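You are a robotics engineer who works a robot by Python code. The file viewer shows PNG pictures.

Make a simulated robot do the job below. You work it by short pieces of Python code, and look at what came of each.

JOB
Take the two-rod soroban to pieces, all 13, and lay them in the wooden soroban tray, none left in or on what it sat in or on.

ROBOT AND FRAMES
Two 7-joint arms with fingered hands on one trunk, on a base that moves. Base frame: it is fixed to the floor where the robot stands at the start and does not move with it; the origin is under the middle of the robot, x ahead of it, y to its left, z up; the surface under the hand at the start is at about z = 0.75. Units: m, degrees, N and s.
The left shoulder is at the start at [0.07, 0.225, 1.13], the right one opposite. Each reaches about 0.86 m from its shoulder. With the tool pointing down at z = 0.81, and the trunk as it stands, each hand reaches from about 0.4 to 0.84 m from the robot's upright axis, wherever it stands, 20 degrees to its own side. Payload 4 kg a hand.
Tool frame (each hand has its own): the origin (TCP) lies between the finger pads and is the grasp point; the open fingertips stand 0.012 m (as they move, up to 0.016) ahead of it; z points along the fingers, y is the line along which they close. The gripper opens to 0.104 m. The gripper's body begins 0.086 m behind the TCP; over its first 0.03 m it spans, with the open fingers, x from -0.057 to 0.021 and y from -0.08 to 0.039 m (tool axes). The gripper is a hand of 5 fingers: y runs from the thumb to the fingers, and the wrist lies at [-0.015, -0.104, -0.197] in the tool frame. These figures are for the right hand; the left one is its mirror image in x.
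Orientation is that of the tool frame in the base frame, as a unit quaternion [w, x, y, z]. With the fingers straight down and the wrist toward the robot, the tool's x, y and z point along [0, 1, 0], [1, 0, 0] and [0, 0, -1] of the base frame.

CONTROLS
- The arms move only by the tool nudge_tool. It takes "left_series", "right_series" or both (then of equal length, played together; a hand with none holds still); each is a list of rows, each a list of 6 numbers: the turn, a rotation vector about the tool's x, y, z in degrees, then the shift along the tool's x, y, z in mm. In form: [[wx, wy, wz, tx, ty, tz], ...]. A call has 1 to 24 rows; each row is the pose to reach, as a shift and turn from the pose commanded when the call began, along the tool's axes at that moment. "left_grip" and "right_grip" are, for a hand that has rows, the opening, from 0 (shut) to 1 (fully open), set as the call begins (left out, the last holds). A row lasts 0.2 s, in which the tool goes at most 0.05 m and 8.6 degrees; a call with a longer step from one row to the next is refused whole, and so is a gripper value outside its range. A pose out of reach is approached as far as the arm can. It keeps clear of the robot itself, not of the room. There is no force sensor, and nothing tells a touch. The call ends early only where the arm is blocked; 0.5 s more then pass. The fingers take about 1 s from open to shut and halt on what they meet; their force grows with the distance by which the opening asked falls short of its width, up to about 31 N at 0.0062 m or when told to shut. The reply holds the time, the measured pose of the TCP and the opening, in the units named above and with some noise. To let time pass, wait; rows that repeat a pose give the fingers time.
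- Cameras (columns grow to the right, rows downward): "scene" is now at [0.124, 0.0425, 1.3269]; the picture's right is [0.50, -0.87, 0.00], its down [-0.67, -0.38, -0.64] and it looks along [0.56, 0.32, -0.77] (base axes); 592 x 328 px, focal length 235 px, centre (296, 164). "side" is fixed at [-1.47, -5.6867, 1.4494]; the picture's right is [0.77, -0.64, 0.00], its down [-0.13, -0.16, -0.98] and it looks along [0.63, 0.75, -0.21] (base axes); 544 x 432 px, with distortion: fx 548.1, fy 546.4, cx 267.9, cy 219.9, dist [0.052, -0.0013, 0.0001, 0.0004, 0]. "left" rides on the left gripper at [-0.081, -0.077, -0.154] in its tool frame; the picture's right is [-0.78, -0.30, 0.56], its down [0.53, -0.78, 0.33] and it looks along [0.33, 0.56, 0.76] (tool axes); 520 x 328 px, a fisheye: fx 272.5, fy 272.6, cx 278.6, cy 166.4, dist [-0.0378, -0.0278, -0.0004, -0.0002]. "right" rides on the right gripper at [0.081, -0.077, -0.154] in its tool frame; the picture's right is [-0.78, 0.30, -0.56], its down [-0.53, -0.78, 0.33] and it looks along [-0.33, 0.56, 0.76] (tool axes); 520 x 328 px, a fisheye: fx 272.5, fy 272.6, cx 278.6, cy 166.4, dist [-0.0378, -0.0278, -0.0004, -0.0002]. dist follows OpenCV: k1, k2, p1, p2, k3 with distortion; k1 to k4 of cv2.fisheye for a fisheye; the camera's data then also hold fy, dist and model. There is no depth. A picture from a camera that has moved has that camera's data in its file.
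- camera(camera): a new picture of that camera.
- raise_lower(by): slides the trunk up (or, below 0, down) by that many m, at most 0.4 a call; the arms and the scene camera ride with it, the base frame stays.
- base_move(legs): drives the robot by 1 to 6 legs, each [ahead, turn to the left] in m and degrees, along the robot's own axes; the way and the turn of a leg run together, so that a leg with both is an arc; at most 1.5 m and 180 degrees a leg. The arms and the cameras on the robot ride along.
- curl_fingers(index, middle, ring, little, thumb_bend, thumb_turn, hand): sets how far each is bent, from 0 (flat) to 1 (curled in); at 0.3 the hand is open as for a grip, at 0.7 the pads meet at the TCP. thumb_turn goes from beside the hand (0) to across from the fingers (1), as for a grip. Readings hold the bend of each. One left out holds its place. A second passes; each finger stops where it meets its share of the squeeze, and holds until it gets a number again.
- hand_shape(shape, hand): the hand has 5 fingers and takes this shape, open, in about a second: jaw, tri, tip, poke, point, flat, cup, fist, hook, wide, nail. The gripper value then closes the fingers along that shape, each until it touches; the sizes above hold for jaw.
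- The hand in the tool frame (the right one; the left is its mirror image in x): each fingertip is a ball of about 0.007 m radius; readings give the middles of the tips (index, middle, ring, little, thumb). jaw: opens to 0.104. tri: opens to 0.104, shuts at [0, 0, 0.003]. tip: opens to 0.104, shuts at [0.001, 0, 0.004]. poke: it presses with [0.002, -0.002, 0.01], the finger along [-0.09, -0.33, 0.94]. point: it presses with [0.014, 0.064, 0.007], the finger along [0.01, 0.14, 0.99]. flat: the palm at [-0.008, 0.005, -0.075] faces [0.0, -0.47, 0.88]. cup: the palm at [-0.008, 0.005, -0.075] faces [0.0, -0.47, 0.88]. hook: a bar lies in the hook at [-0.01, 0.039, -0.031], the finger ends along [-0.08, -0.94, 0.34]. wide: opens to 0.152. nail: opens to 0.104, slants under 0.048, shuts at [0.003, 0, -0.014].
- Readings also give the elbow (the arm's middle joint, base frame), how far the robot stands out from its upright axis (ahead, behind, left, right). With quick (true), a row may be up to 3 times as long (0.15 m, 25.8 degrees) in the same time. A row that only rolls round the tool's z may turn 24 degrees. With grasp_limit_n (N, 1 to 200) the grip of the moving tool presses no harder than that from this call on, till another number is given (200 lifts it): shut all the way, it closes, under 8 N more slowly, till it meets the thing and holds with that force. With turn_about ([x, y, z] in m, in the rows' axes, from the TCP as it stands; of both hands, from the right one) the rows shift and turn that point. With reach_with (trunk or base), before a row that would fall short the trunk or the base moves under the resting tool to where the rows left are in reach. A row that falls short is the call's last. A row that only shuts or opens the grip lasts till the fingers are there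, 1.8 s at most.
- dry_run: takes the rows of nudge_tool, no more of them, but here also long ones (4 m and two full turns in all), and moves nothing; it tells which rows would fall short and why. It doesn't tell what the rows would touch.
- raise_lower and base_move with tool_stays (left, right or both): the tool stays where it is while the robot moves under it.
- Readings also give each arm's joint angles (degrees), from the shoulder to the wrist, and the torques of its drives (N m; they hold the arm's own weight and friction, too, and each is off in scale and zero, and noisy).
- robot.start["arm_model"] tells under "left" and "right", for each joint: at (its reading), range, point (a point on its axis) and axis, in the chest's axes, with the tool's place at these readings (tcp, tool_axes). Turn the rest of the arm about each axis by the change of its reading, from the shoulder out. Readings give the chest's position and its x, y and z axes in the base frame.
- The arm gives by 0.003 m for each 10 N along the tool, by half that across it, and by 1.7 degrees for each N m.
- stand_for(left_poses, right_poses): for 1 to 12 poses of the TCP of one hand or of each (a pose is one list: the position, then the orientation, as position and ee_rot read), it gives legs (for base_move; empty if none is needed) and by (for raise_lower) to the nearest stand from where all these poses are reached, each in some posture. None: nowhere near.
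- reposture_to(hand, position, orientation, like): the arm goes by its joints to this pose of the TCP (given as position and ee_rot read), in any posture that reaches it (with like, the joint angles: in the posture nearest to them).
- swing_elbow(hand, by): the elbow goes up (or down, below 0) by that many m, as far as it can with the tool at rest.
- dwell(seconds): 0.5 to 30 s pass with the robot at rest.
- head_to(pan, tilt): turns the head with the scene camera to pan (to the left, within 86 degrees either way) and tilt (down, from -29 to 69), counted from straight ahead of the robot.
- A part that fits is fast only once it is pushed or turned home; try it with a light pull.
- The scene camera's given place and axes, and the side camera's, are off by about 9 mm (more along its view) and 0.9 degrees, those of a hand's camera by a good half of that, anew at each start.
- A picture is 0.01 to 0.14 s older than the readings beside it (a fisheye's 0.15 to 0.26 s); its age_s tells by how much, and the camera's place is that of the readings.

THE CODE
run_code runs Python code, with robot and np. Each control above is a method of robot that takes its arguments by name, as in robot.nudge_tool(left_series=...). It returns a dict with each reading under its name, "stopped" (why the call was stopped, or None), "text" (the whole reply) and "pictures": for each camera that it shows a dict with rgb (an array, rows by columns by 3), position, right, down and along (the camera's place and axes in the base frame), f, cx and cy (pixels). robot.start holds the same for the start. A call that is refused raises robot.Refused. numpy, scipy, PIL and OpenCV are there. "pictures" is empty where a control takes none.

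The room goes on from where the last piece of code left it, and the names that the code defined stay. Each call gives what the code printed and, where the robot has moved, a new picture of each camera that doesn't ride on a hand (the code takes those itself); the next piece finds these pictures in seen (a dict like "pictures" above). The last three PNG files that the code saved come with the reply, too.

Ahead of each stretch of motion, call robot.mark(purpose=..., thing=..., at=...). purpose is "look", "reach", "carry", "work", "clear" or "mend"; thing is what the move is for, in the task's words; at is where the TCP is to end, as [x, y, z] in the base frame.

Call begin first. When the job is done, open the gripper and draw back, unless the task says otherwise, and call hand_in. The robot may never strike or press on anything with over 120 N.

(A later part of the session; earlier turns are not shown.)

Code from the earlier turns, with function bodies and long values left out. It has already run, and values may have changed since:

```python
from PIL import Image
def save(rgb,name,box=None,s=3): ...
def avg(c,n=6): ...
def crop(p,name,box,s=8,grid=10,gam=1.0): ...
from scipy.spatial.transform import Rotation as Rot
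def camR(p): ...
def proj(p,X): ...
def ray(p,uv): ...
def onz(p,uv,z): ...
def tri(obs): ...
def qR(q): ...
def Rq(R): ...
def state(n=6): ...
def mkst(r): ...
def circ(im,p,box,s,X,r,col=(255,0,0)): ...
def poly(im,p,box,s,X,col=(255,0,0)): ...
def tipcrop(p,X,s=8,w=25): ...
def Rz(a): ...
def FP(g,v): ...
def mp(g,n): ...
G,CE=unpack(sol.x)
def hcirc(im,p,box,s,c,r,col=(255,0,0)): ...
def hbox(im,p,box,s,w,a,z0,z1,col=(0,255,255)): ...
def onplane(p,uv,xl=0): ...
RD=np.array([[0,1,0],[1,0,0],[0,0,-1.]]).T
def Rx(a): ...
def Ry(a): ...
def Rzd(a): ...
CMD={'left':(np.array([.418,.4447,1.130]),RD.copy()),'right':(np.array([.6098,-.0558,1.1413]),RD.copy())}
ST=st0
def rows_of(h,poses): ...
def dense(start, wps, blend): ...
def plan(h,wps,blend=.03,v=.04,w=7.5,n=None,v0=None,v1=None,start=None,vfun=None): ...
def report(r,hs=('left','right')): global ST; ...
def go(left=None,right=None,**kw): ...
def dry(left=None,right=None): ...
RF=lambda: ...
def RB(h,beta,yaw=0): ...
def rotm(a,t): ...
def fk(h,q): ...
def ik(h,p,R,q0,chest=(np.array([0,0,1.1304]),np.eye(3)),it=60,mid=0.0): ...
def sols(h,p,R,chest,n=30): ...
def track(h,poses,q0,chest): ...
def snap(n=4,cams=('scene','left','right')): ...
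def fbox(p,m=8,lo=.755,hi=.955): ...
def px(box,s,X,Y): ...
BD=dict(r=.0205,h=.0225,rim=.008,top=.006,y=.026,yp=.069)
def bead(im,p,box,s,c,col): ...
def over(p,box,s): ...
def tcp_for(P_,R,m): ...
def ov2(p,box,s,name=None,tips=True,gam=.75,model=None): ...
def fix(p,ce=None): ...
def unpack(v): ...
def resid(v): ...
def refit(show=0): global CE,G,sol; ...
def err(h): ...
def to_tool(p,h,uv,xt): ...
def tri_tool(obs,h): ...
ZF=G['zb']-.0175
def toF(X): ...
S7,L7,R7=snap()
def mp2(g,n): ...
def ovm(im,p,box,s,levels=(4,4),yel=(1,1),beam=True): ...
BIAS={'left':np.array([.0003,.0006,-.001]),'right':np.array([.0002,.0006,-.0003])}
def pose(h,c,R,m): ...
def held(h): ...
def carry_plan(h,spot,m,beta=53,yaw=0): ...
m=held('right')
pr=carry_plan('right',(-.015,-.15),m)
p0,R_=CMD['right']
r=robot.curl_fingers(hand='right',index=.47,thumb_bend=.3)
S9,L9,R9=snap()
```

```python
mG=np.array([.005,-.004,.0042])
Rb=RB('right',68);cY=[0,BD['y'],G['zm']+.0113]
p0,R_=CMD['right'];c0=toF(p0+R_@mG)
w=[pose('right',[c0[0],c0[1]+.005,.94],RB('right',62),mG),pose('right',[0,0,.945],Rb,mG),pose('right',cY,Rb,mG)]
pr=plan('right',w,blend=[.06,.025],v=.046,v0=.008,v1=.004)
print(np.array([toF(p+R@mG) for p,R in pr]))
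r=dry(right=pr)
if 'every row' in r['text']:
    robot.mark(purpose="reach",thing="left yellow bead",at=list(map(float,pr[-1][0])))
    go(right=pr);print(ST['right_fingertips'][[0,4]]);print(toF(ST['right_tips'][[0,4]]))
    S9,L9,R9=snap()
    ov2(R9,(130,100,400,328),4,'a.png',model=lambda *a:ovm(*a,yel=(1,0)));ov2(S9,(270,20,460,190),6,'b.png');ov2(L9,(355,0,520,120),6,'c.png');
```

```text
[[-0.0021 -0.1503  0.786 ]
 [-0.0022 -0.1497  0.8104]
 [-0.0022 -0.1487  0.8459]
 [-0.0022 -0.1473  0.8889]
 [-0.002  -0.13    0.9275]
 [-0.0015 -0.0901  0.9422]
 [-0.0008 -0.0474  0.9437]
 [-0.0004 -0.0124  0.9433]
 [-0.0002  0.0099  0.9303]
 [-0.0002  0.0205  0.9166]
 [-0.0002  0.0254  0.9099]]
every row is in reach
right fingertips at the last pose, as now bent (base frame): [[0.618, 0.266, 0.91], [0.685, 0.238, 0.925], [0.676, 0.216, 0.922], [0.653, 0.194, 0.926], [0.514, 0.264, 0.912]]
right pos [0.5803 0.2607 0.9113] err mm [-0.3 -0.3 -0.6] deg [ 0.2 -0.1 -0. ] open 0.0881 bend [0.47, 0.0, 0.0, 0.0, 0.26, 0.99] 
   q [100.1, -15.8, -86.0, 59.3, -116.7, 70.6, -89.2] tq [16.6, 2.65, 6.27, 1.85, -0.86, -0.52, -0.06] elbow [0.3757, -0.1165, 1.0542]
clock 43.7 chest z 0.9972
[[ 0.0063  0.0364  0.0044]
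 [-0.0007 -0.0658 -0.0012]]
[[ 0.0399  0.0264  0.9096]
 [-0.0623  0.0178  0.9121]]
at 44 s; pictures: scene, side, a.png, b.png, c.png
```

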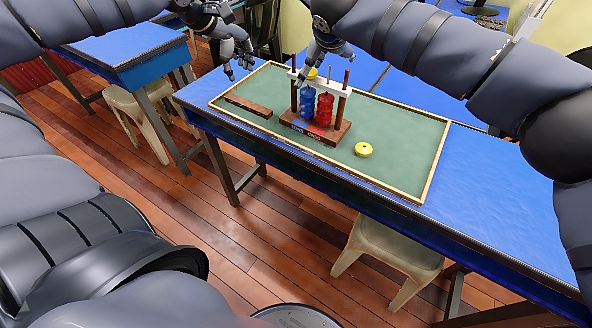

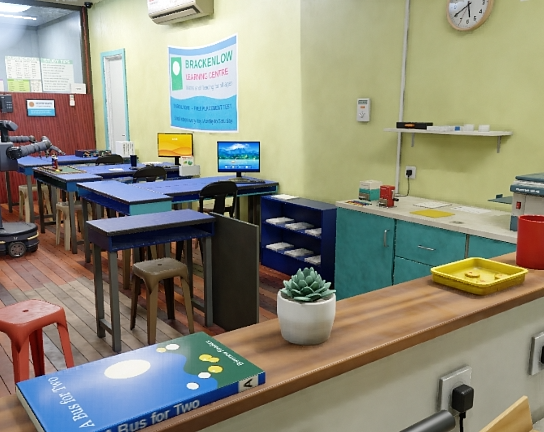

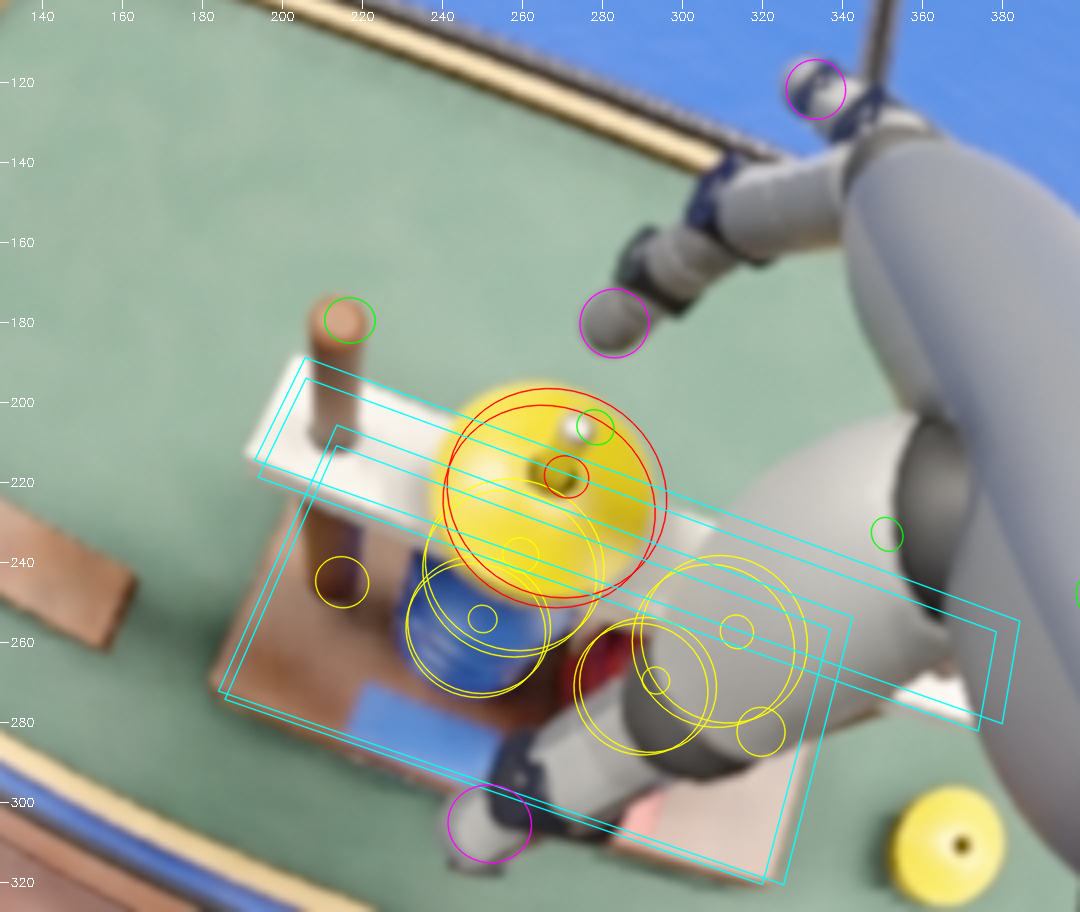

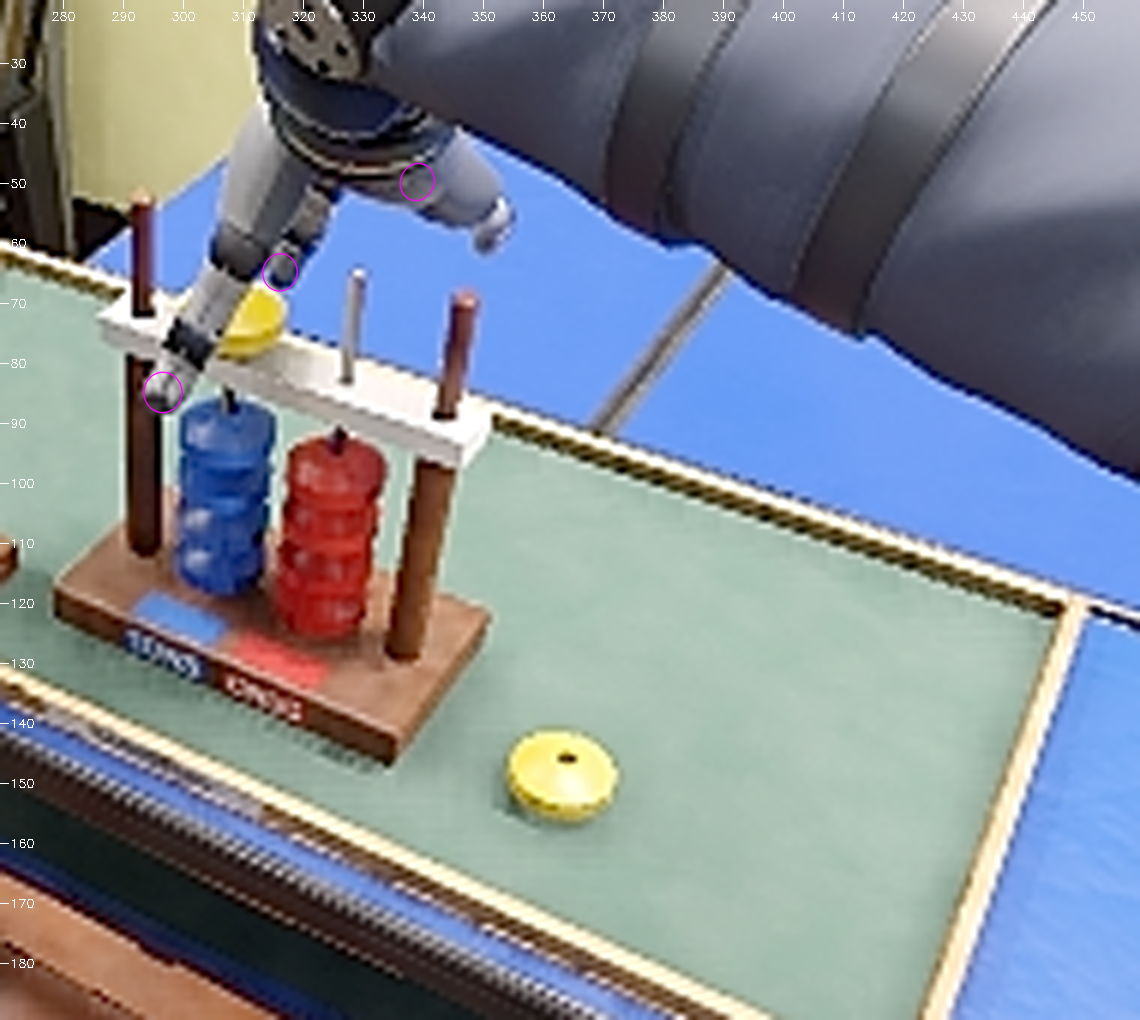

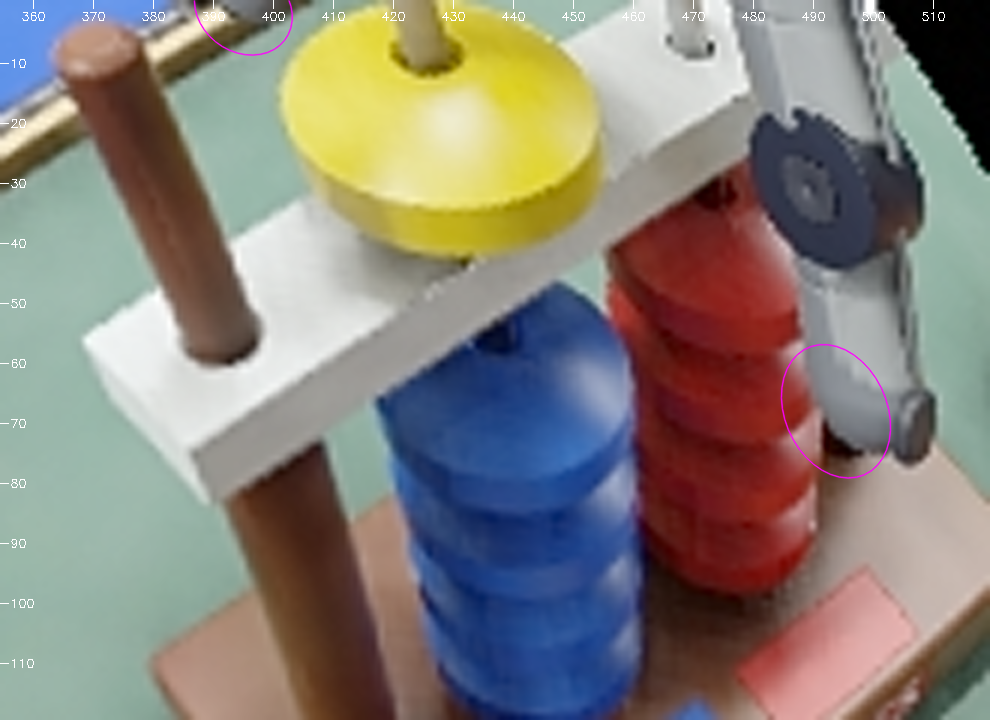

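```python
r=robot.curl_fingers(hand='right',index=.585,thumb_bend=.7,thumb_turn=.975);report(r,['right']);print(ST['right_fingertips'][[0,4]])
r=robot.dwell(seconds=.5);report(r,['right']);print(ST['right_fingertips'][[0,4]]);print(toF(ST['right_tips'][[0,4]]))
S9,L9,R9=snap()
ov2(R9,(130,100,400,328),4,'a.png',model=lambda *a:ovm(*a,yel=(1,0)));ov2(L9,(355,0,520,120),6,'c.png');
```

```text
right pos [0.581  0.2603 0.9123] err mm [ 0.4 -0.7  0.4] deg [ 0.2 -0.  -0.1] open 0.0377 bend [0.59, 0.0, 0.0, 0.0, 0.07, 1.0] 
   q [100.0, -15.7, -86.1, 59.5, -116.8, 70.6, -89.1] tq [16.5, 1.19, 6.64, 2.74, -0.49, -0.76, -0.15] elbow [0.3744, -0.119, 1.0542]
clock 45.1 chest z 0.9972
[[ 0.006   0.0209  0.0037]
 [ 0.006  -0.0309  0.0055]]
right pos [0.5812 0.26   0.9122] err mm [ 0.6 -1.   0.3] deg [ 0.2 -0.  -0.1] open 0.0375 bend [0.59, 0.0, 0.0, 0.0, 0.07, 1.0] 
   q [100.0, -15.7, -86.1, 59.5, -116.8, 70.6, -89.1] tq [16.2, 0.23, 6.28, 2.28, -0.46, -0.67, -0.06] elbow [0.3744, -0.119, 1.0542]
clock 45.6 chest z 0.9972
[[ 0.006   0.0209  0.0037]
 [ 0.0069 -0.031   0.0064]]
[[ 0.0254  0.0252  0.9111]
 [-0.0265  0.0271  0.9089]]
at 46 s; pictures: scene, side, a.png, c.png
```

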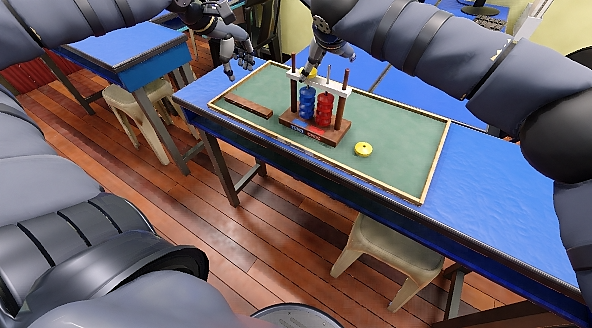

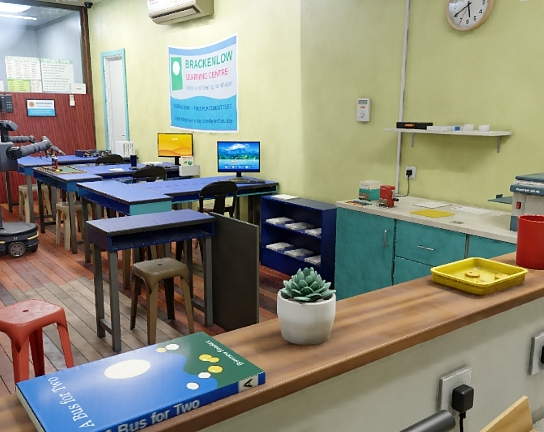

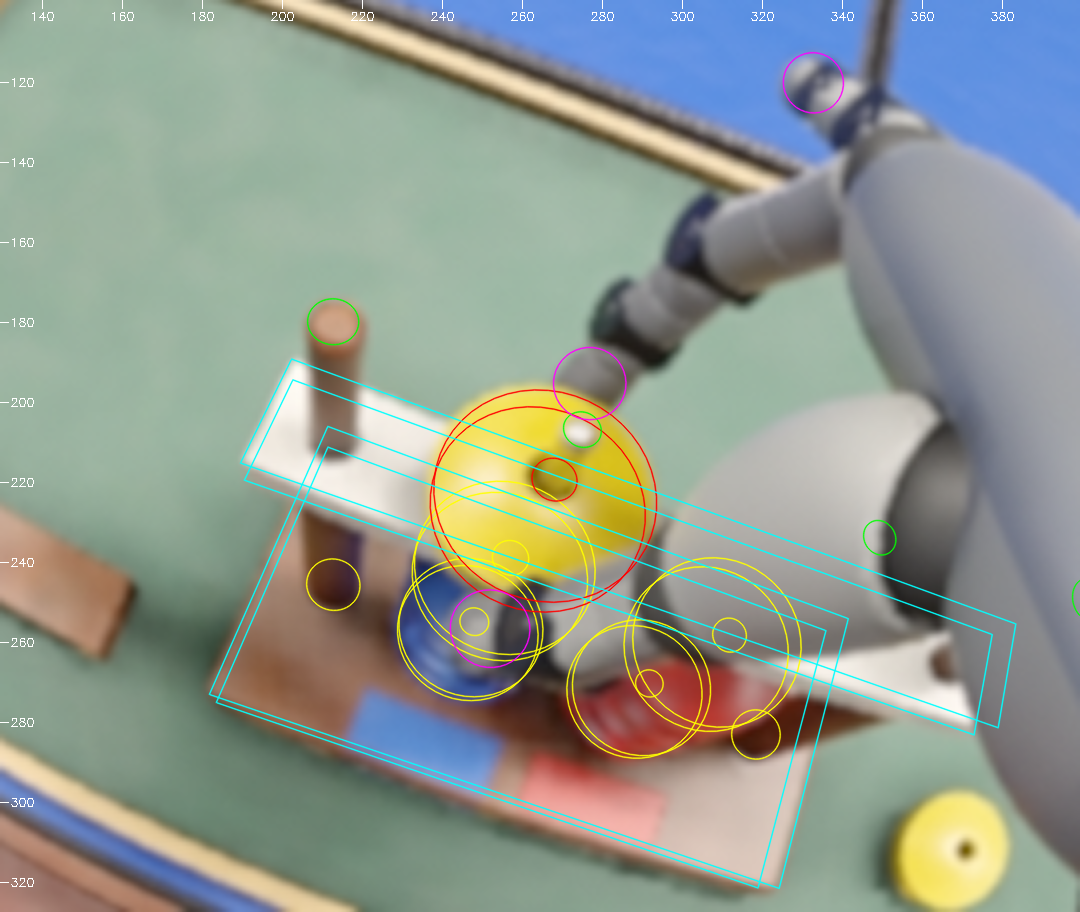

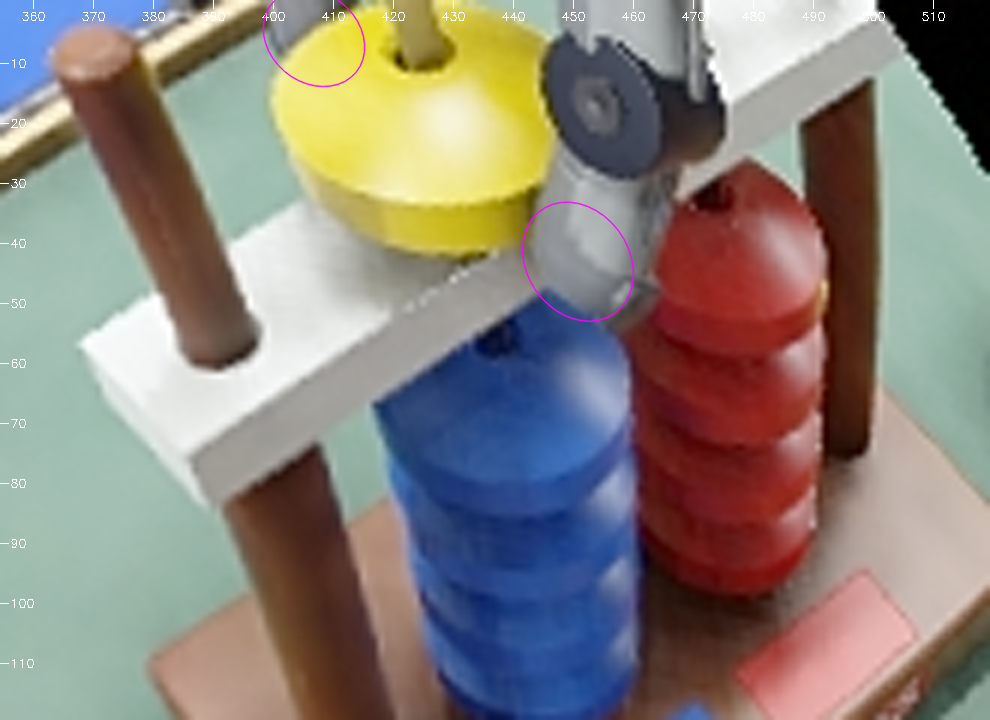

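```python
X,e=tri([(fix(R9),(366.6,311.6)),(fix(S9),(363.4,148.9))]);print('bead1',toF(X),e)
m=held('right');pr=carry_plan('right',(-.02,-.268),m,beta=66)
print(np.array([toF(p+R@m) for p,R in pr]))
Rtop=RF()@RD
lp=plan('left',[(FP(G,[-.02,.17,.985]),Rtop),(FP(G,[0,-.004,.985]),Rtop),(FP(G,[0,-.004,.93])-BIAS['left'],Rtop)],blend=[.05,.025],v=.04,v1=.008)
pl=[CMD['left']]*max(0,len(pr)+1-len(lp))+lp
def keypts(h,p,R):
    s=1 if h=='right' else -1
    return p+np.array([[0,0,0],[s*.081,-.077,-.154],[-s*.015,-.104,-.197],[-s*.02,0,-.08],[0,-.05,0],[0,.06,0]])@R.T
def mind(pl,pr):
    n=max(len(pl),len(pr));o=[]
    for i in range(n):
        a=keypts('left',*pl[min(i,len(pl)-1)]);b=keypts('right',*pr[min(i,len(pr)-1)])
        o.append(np.linalg.norm(a[:,None]-b[None],axis=2).min())
    return np.round(o,2)
print(len(pl),len(pr),mind(pl,pr));print(np.array([toF(p) for p,R in pl]))
r=dry(left=pl,right=pr)
```

```text
bead1 [-0.0185 -0.1539  0.7648] [array([ 0.8, -0.4]), array([-0.5,  0.2])]
[[-0.0012  0.0271  0.9228]
 [-0.0012  0.0271  0.9464]
 [-0.0015  0.0217  0.9755]
 [-0.0037 -0.0203  0.9783]
 [-0.006  -0.0635  0.9783]
 [-0.0083 -0.1067  0.9783]
 [-0.0106 -0.1499  0.9783]
 [-0.013  -0.1908  0.9679]
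 [-0.0152 -0.2164  0.9334]
 [-0.0174 -0.2394  0.8969]
 [-0.0192 -0.2584  0.8592]
 [-0.02   -0.2668  0.8256]
 [-0.0202 -0.2686  0.7997]
 [-0.0202 -0.2686  0.7826]
 [-0.0202 -0.2686  0.7744]]
16 15 [0.12 0.13 0.15 0.18 0.21 0.25 0.28 0.3  0.3  0.3  0.29 0.28 0.26 0.24 0.23 0.23]
[[-0.0482  0.2014  0.8843]
 [-0.0482  0.2014  0.8843]
 [-0.0482  0.2014  0.8843]
 [-0.0482  0.2014  0.8843]
 [-0.0482  0.2014  0.8843]
 [-0.0482  0.2014  0.8843]
 [-0.0431  0.1956  0.9027]
 [-0.0348  0.1864  0.9323]
 [-0.0246  0.1695  0.966 ]
 [-0.0164  0.136   0.9837]
 [-0.0116  0.0969  0.985 ]
 [-0.0071  0.0577  0.985 ]
 [-0.0026  0.0187  0.9849]
 [-0.0001 -0.0038  0.9663]
 [-0.0002 -0.0045  0.9438]
 [-0.0003 -0.0046  0.931 ]]
every row is in reach
left fingertips at the last pose, as now bent (base frame): [[0.606, 0.23, 0.927], [0.607, 0.247, 0.927], [0.608, 0.263, 0.931], [0.61, 0.278, 0.943], [0.544, 0.239, 0.928]]
right fingertips at the last pose, as now bent (base frame): [[0.567, -0.027, 0.775], [0.65, -0.057, 0.789], [0.641, -0.078, 0.785], [0.618, -0.101, 0.788], [0.515, -0.023, 0.773]]
at 46 s; pictures: scene, side
```

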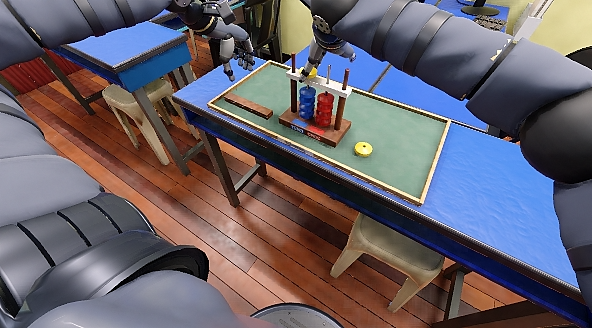

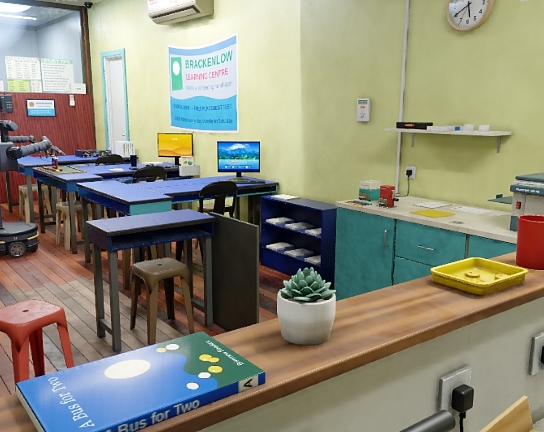

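```python
i1=crop(L7,None,(365,165,415,215),10);i2=crop(S7,None,(240,85,290,135),10);i3=crop(R7,None,(110,220,160,270),10)
Image.fromarray(np.hstack([i1,i2,i3])).save('a.png')
```

```text
at 46 s; pictures: a.png
```

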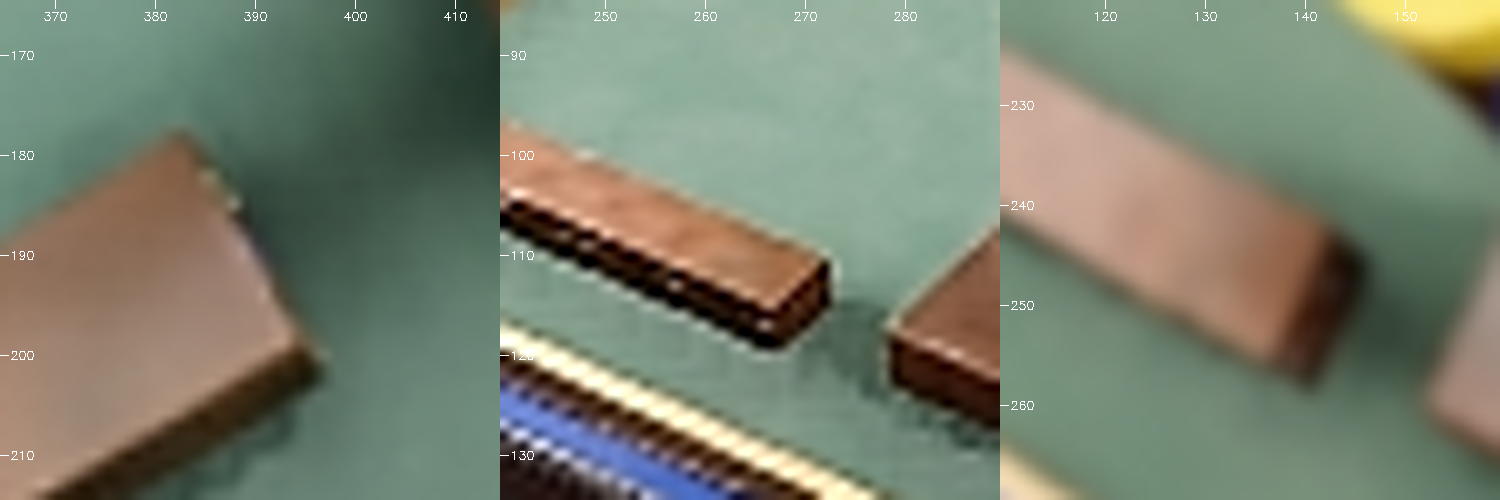

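```python
a,b_,c=fix(L7),fix(S7),fix(R7)
for n,o in [('FR top',[(a,(382.5,177.2)),(b_,(272.5,110.2)),(c,(142.3,242))]),('NR top',[(a,(394.5,198.5)),(b_,(267,115.5)),(c,(136.3,255.7))]),('NR bot',[(a,(397,202)),(b_,(267,119.8)),(c,(141,258.7))]),
            ('base NL top',[(a,(421.5,174)),(b_,(278.2,117.3)),(c,(152,260))]),('base NL bot',[(a,(423,179.5)),(b_,(278.5,123))])]:
    X,e=tri(o);print(n,toF(X),e)
```

```text
FR top [-0.0257  0.1255  0.7767] [array([ 0.6, -0.1]), array([-0.5, -0.2]), array([ 0.6, -0.2])]
NR top [-0.0525  0.1253  0.7759] [array([ 0.5, -0.2]), array([-0.5, -0.2]), array([ 0.6, -0.1])]
NR bot [-0.0528  0.1258  0.7599] [array([0.1, 0. ]), array([-0.2, -0.1]), array([0.3, 0. ])]
base NL top [-0.0476  0.0887  0.7819] [array([ 0.1, -0.3]), array([-0.3, -0.1]), array([0.4, 0.1])]
base NL bot [-0.0473  0.0885  0.7607] [array([ 0. , -0.1]), array([-0.,  0.])]
at 46 s; pictures: none, as the robot has not moved
```

```python
ZF=.7605;LEV=[.7915,.8137,.836,.858]
def carry_plan(h,spot,m,beta=55,yaw=0):
    p0,R_=CMD[h];c0=toF(p0+BIAS[h]+R_@m);sg=1 if h=='left' else -1
    Rp=RB(h,beta,yaw);Rm=Rot.from_matrix([R_,Rp]).mean().as_matrix()
    zs=[c0[2]];dz=.006
    while zs[-1]<.966: zs.append(zs[-1]+dz);dz=min(dz+.009,.03)
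    zs=c0[2]+(np.array(zs[1:])-c0[2])*(.966-c0[2])/(zs[-1]-c0[2])
    up=[(p0+[0,0,z-c0[2]],R_) for z in zs];zt=.984
    w=[pose(h,[c0[0],c0[1],zt],R_,m),pose(h,[c0[0]+(spot[0]-c0[0])*.6,sg*max(.112,abs(spot[1])*.7),zt-.004],Rm,m),pose(h,[spot[0],spot[1],.85],Rp,m),pose(h,[spot[0],spot[1],ZF+.0117],Rp,m)]
    return up+plan(h,w,blend=[.018,.03,.05],v=.046,v0=.022,v1=.003,start=up[-1])
pr=carry_plan('right',(-.02,-.268),m,beta=66)
print(np.array([toF(p+R@m) for p,R in pr]))
tL=FP(G,[0,-.004,G['zm']-.0013])-BIAS['left']
lp=plan('left',[(FP(G,[-.02,.17,.985]),Rtop),(FP(G,[0,-.004,.985]),Rtop),(tL,Rtop)],blend=[.05,.025],v=.04,v1=.004)
pl=[CMD['left']]*5+lp
print(len(pl),len(pr),mind(pl,pr))
r=dry(left=pl,right=pr)
if 'every row' in r['text']:
    robot.mark(purpose="carry",thing="left yellow bead to the soroban tray, the other hand reaching for the white beam",at=list(map(float,pr[-1][0])))
    go(left=pl,right=pr);print(ST['right_fingertips'][[0,4]]);print(toF(ST['right_tips'][[0,4]]),toF(ST['left_tips']))
    S9,L9,R9=snap()
    ov2(R9,(130,100,400,328),3,'a.png');ov2(S9,(270,20,460,200),6,'b.png');ov2(L9,(180,100,440,320),4,'c.png',model=lambda *a:ovm(*a,yel=(0,0)));
```

```text
[[-0.0012  0.0271  0.9142]
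 [-0.0012  0.0271  0.9255]
 [-0.0012  0.0271  0.9436]
 [-0.0012  0.0271  0.9663]
 [-0.002   0.0118  0.9839]
 [-0.004  -0.0257  0.9833]
 [-0.0063 -0.0691  0.9825]
 [-0.0086 -0.1126  0.9817]
 [-0.0109 -0.156   0.9809]
 [-0.0133 -0.1954  0.9658]
 [-0.0155 -0.2194  0.9298]
 [-0.0177 -0.2422  0.8929]
 [-0.0194 -0.2601  0.8549]
 [-0.0201 -0.2674  0.8215]
 [-0.0202 -0.2686  0.7963]
 [-0.0202 -0.2686  0.7799]
 [-0.0202 -0.2686  0.7725]]
17 17 [0.11 0.12 0.13 0.14 0.15 0.17 0.19 0.2  0.22 0.22 0.21 0.21 0.21 0.21 0.21 0.21 0.21]
every row is in reach
left fingertips at the last pose, as now bent (base frame): [[0.606, 0.23, 0.894], [0.607, 0.247, 0.894], [0.608, 0.263, 0.898], [0.61, 0.278, 0.91], [0.544, 0.239, 0.895]]
right fingertips at the last pose, as now bent (base frame): [[0.567, -0.027, 0.773], [0.65, -0.057, 0.787], [0.641, -0.078, 0.783], [0.618, -0.101, 0.786], [0.515, -0.023, 0.772]]
left pos [0.5762 0.2384 0.8966] err mm [ 1.   1.  -1.4] deg [ 0.   0.2 -0.3] open 0.0458 bend [0.51, 0.52, 0.52, 0.53, 0.53, 1.0] 
   q [-39.3, 136.2, 38.9, 106.5, 90.0, -45.8, 55.1] tq [13.64, 5.22, 5.37, -2.8, -0.4, 0.35, -0.23] elbow [0.2394, 0.4428, 1.1814]
right pos [ 0.545  -0.0331  0.7749] err mm [-0.5  0.2  0.4] deg [-0.2  0.1 -0.1] open 0.0375 bend [0.6, 0.0, 0.0, 0.0, 0.07, 0.99] 
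   q [88.1, 38.3, -96.9, 113.5, -132.6, 58.9, -80.2] tq [15.89, 0.7, 7.83, 3.34, -0.87, -0.11, -0.01] elbow [0.343, -0.411, 0.9895]
clock 49.4 chest z 1.0006
[[ 0.0058  0.0201  0.0035]
 [ 0.0079 -0.0319  0.0062]]
[[ 0.0045 -0.2697  0.774 ]
 [-0.0475 -0.2666  0.7725]] [[ 0.031  -0.0101  0.8927]
 [ 0.0328  0.007   0.893 ]
 [ 0.0321  0.0234  0.8967]
 [ 0.0329  0.0388  0.9083]
 [-0.0319 -0.0039  0.8938]]
at 49 s; pictures: scene, side, a.png, b.png, c.png
```

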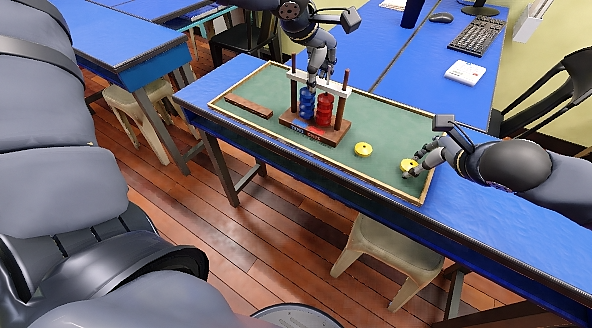

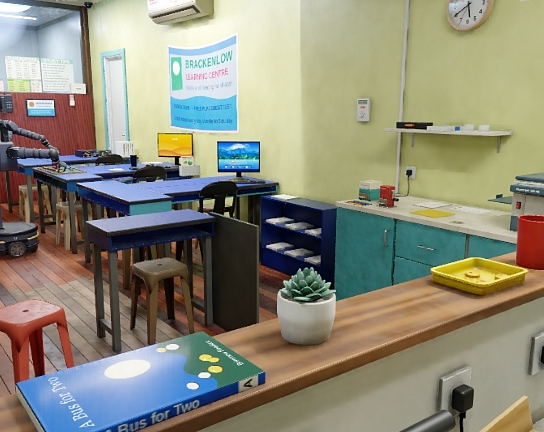

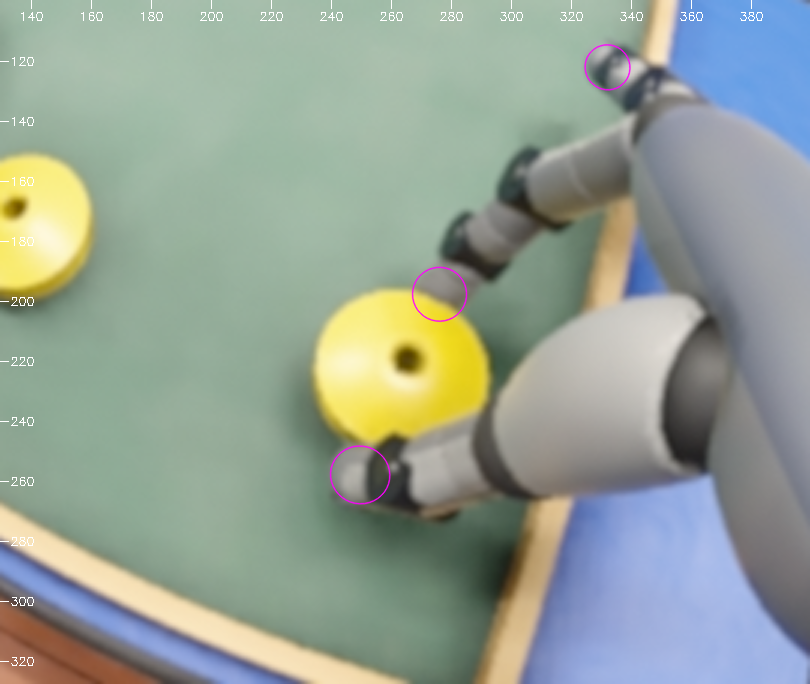

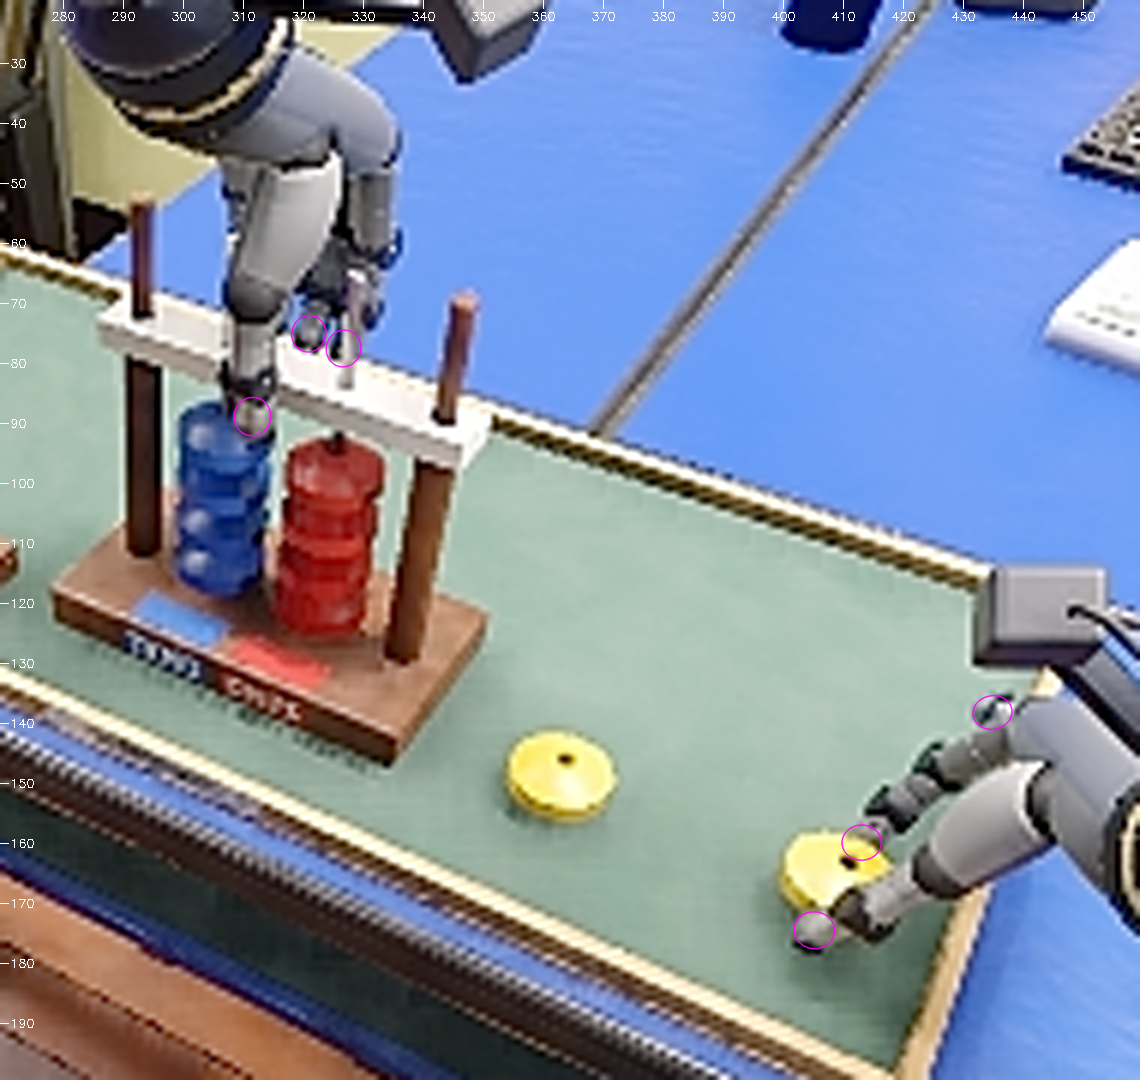

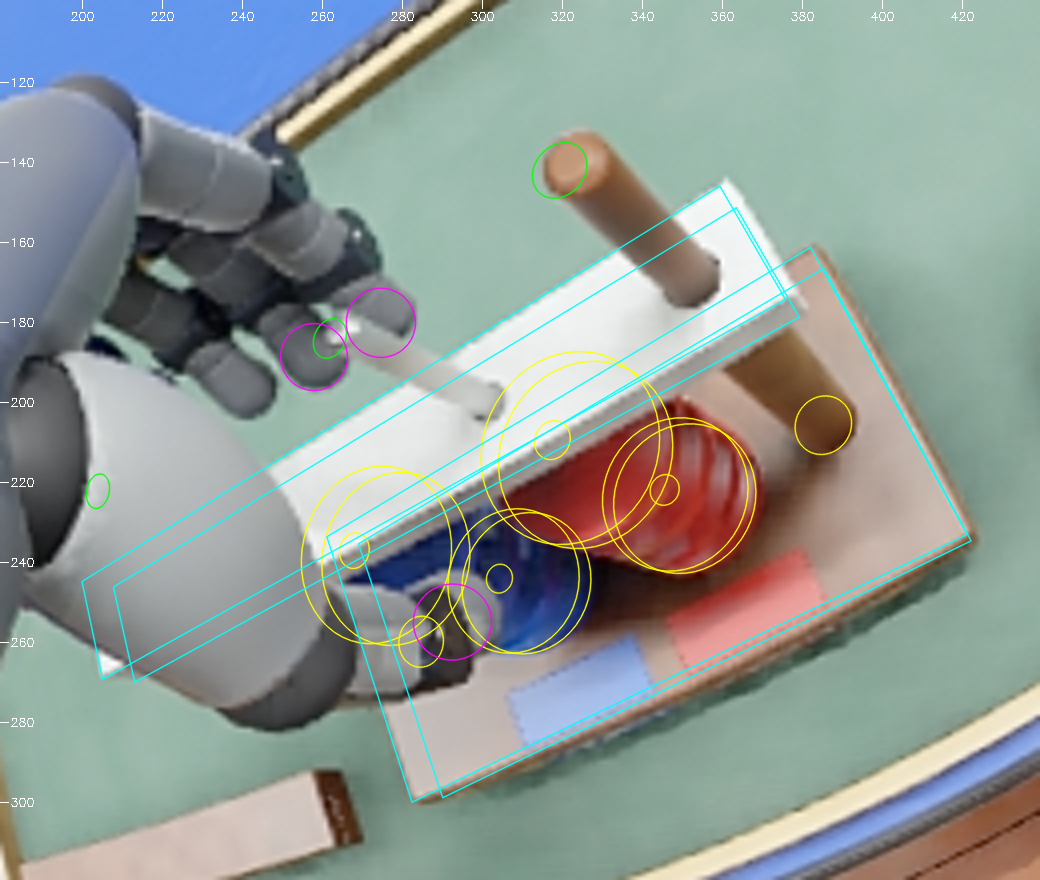

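```python
robot.mark(purpose="clear",thing="left yellow bead",at=list(map(float,CMD['right'][0]+[0,0,.06])))
r=robot.curl_fingers(hand='right',index=.47,thumb_bend=.38);report(r,['right']);print(ST['right_fingertips'][[0,4]])
p0,R_=CMD['left']
robot.mark(purpose="work",thing="white beam: lift it off the posts and rods",at=list(map(float,p0+[0,0,.08])))
go(left=[(p0,R_)],left_grip=0,grasp_limit_n=14);print(ST['left_fingertips'])
go(left=[(p0+[0,0,z],R_) for z in (.004,.011,.02)]);print(ST['left_fingertips'])
S9,L9,R9=snap()
ov2(S9,(270,20,460,200),6,'b.png',model=lambda *a:ovm(*a,yel=(0,0)));ov2(L9,(180,100,440,320),4,'c.png');
```

```text
right pos [ 0.5466 -0.0334  0.775 ] err mm [ 1.1 -0.1  0.5] deg [-0.2  0.1 -0.1] open 0.0815 bend [0.46, 0.0, 0.0, 0.0, 0.33, 0.98] 
   q [88.1, 38.3, -96.9, 113.6, -132.5, 59.0, -80.2] tq [15.48, 0.33, 7.96, 2.61, -0.79, -0.26, -0.11] elbow [0.343, -0.411, 0.9895]
clock 50.3 chest z 1.0006
[[ 0.0062  0.0382  0.0033]
 [ 0.0026 -0.0594  0.002 ]]
left pos [0.5769 0.2368 0.8972] err mm [ 1.7 -0.6 -0.8] deg [ 0.   0.  -0.3] open 0.0176 bend [0.63, 0.64, 0.64, 0.69, 0.61, 1.0] 
   q [-39.3, 136.3, 39.0, 106.4, 90.1, -45.8, 54.9] tq [13.34, 4.21, 5.55, -2.48, -0.15, -0.12, -0.22] elbow [0.2388, 0.4428, 1.1798]
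clock 52.1 chest z 1.0006
[[-0.0061  0.0145  0.0049]
 [ 0.0109  0.0162  0.004 ]
 [ 0.0276  0.0159  0.0011]
 [ 0.0425  0.0114 -0.0116]
 [ 0.     -0.0191  0.0034]]
left pos [0.5769 0.2371 0.9162] err mm [ 1.7 -0.3 -1.8] deg [-0.2  0.  -0.3] open 0.0174 bend [0.64, 0.64, 0.64, 0.69, 0.61, 1.0] 
   q [-37.8, 136.3, 40.0, 105.2, 93.2, -47.7, 52.3] tq [14.6, 5.19, 5.71, -2.5, -0.14, 0.05, -0.15] elbow [0.2333, 0.4434, 1.1859]
clock 53.1 chest z 1.0006
[[-0.0072  0.0139  0.005 ]
 [ 0.0109  0.0162  0.004 ]
 [ 0.0277  0.0154  0.0011]
 [ 0.0417  0.0086 -0.0122]
 [ 0.     -0.0191  0.0034]]
at 53 s; pictures: scene, side, b.png, c.png
```

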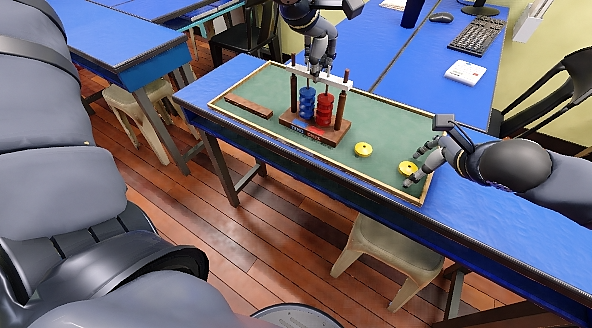

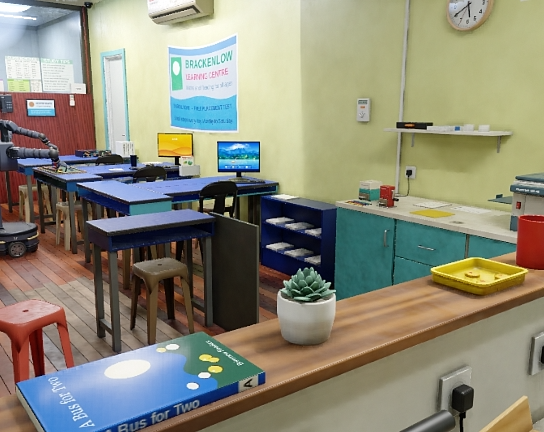

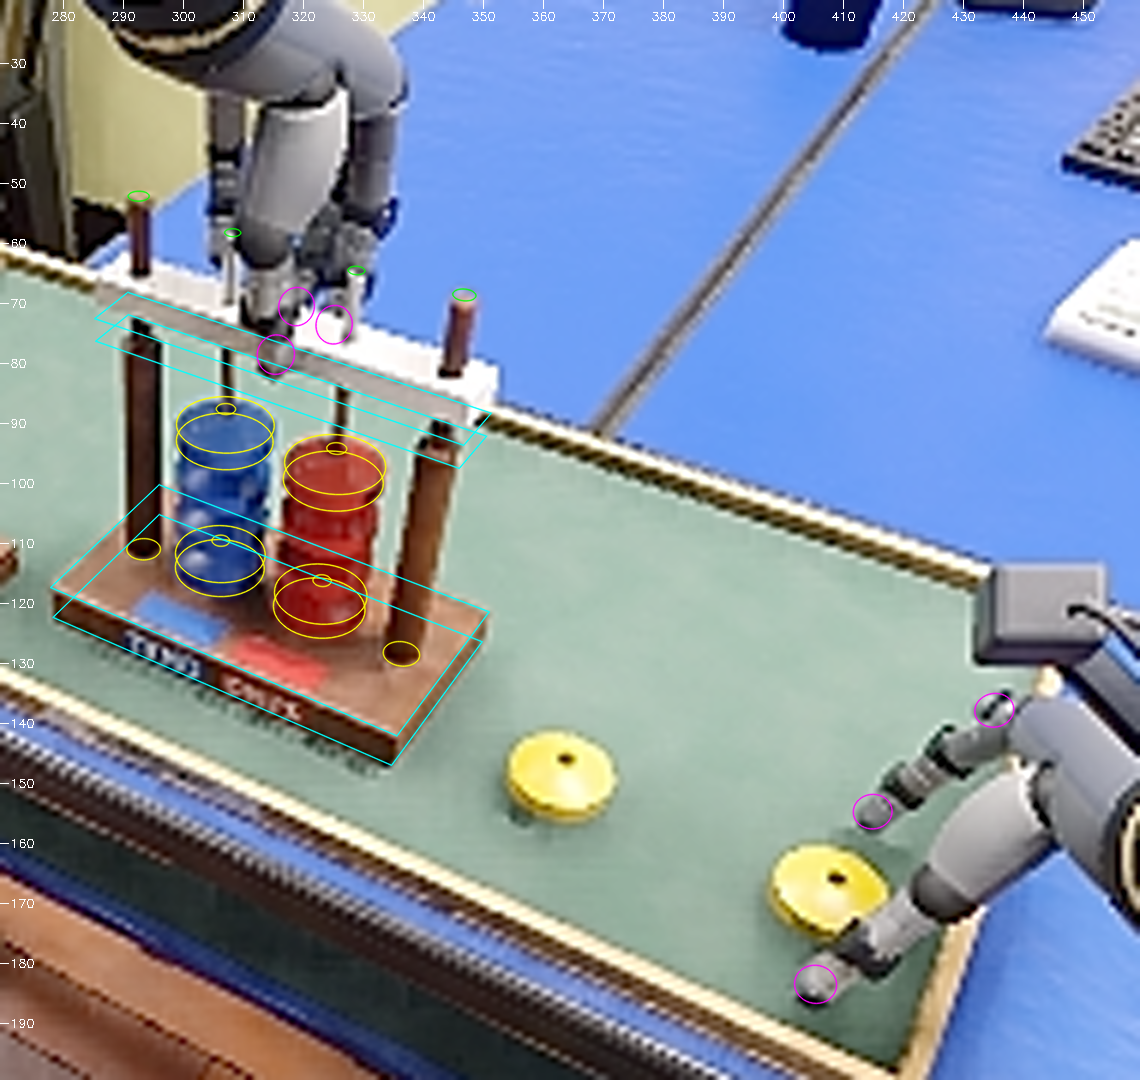

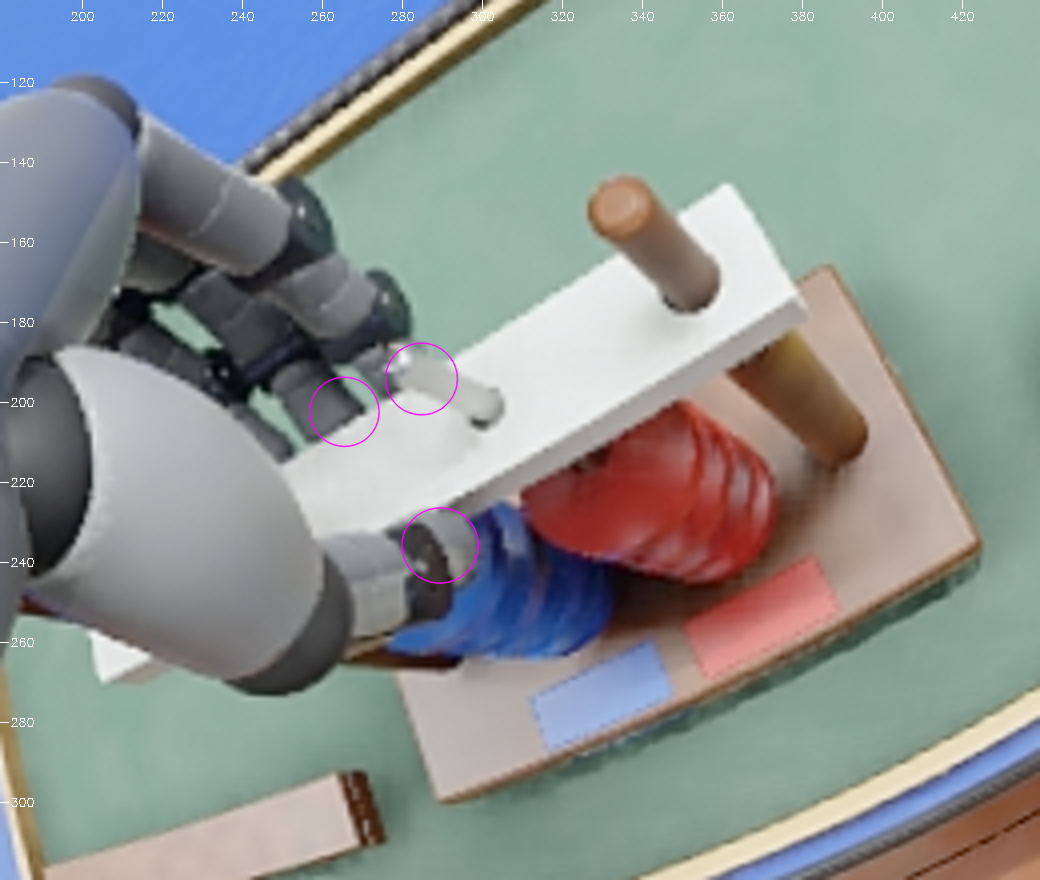

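```python
p0,R_=CMD['left']
up=[(p0+RF()@[.0008*f,0,0]+[0,0,z],R_) for z,f in ((.008,.5),(.02,1),(.036,1),(.054,1))]
tL=FP(G,[.02,.2,ZF+.012])-BIAS['left']
pl=up+plan('left',[(up[-1][0]+[0,0,.018],R_),(FP(G,[.02,.2,.99]),R_),(tL,R_)],blend=[.018,.055],v=.045,v0=.018,v1=.004,start=up[-1])
mG={'right':np.array([.0063,-.005,.005]),'left':np.array([-.0063,-.005,.005])}
def reach_plan(h,lev,n=None,beta=41,dx=0,dy=0):
    sg=1 if h=='left' else -1;m=mG[h];p0,R_=CMD[h];c0=toF(p0+BIAS[h]+R_@m);Rb=RB(h,beta)
    z=LEV[lev]+(.0008 if lev==0 else 0)
    w=[pose(h,[c0[0],c0[1],c0[2]+.05],R_,m),pose(h,[dx,sg*.085,max(z+.04,.845)],Rb,m),pose(h,[dx,sg*BD['y']+dy,z],Rb,m)]
    return plan(h,w,blend=[.03,.035],v=.04,v0=.008,v1=.003,n=n)
rp=reach_plan('right',3);pr=[CMD['right']]*(len(pl)-len(rp))+rp
print(len(pl),len(rp),mind(pl,pr));print(np.c_[np.array([toF(p) for p,R in pl]),np.array([toF(p+R@mG['right']) for p,R in pr])])
r=dry(left=pl,right=pr)
if 'every row' in r['text']:
    robot.mark(purpose="carry",thing="white beam to the soroban tray, the other hand reaching for a red bead",at=list(map(float,tL)))
    go(left=pl,right=pr);print(ST['right_fingertips'][[0,4]]);print(toF(ST['right_tips'][[0,4]]),toF(ST['left_tips']))
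    S9,L9,R9=snap()
    ov2(R9,(130,100,400,328),4,'a.png',model=lambda *a:ovm(*a,yel=(0,0),beam=False));ov2(S9,(200,20,460,200),5,'b.png');ov2(L9,(150,60,500,320),3,'c.png');
```

```text
16 11 [0.22 0.23 0.24 0.25 0.27 0.29 0.31 0.33 0.34 0.33 0.31 0.26 0.22 0.19 0.18 0.17]
[[ 0.0001 -0.0046  0.926  -0.0201 -0.2688  0.7725]
 [ 0.0005 -0.0046  0.938  -0.0201 -0.2688  0.7725]
 [ 0.0005 -0.0046  0.954  -0.0201 -0.2688  0.7725]
 [ 0.0005 -0.0046  0.972  -0.0201 -0.2688  0.7725]
 [ 0.0017  0.0074  0.9894 -0.0201 -0.2688  0.7725]
 [ 0.005   0.0422  0.99   -0.0201 -0.2688  0.7856]
 [ 0.0091  0.0852  0.99   -0.0198 -0.266   0.8097]
 [ 0.0132  0.1285  0.99   -0.0172 -0.2416  0.8337]
 [ 0.0173  0.1713  0.9858 -0.0134 -0.2065  0.8482]
 [ 0.0198  0.1979  0.9539 -0.0095 -0.1715  0.8626]
 [ 0.0199  0.1998  0.9105 -0.0057 -0.1366  0.8771]
 [ 0.0198  0.1997  0.8672 -0.0021 -0.1011  0.8897]
 [ 0.0198  0.1995  0.8298 -0.0003 -0.0679  0.885 ]
 [ 0.0198  0.1995  0.8018 -0.0002 -0.0464  0.8717]
 [ 0.0197  0.1994  0.7833 -0.0002 -0.0328  0.8625]
 [ 0.0197  0.1994  0.7735 -0.0002 -0.0266  0.8583]]
every row is in reach
left fingertips at the last pose, as now bent (base frame): [[0.62, 0.432, 0.768], [0.623, 0.45, 0.769], [0.623, 0.467, 0.772], [0.619, 0.482, 0.785], [0.588, 0.441, 0.77]]
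right fingertips at the last pose, as now bent (base frame): [[0.616, 0.212, 0.859], [0.683, 0.18, 0.861], [0.674, 0.162, 0.847], [0.651, 0.141, 0.841], [0.52, 0.214, 0.857]]
left pos [0.6065 0.44   0.771 ] err mm [ 0.1 -0.  -2.5] deg [-0.2  0.  -0.3] open 0.0169 bend [0.63, 0.64, 0.65, 0.69, 0.6, 1.0] 
   q [-55.1, 119.1, 33.4, 86.1, 98.4, -31.1, 17.3] tq [14.31, 5.6, 6.31, -1.74, -0.22, 0.55, -0.18] elbow [0.2193, 0.5084, 1.0821]
right pos [0.5789 0.2073 0.8559] err mm [ 0.2 -0.  -0.9] deg [-0.1  0.1  0.1] open 0.0809 bend [0.47, 0.0, 0.0, 0.0, 0.33, 0.98] 
   q [84.0, 7.4, -87.3, 88.8, -140.5, 50.0, -62.2] tq [17.2, -0.98, 8.29, 2.91, -0.92, -0.42, -0.13] elbow [0.3955, -0.2481, 0.9666]
clock 56.7 chest z 1.0007
[[ 0.0066  0.0378  0.0043]
 [ 0.0017 -0.059   0.0024]]
[[ 0.0428 -0.0269  0.858 ]
 [-0.0539 -0.0316  0.8557]] [[0.0347 0.1948 0.766 ]
 [0.0347 0.2102 0.7673]
 [0.0335 0.2276 0.7705]
 [0.0287 0.241  0.7831]
 [0.0008 0.199  0.7689]]
at 57 s; pictures: scene, side, a.png, b.png, c.png
```

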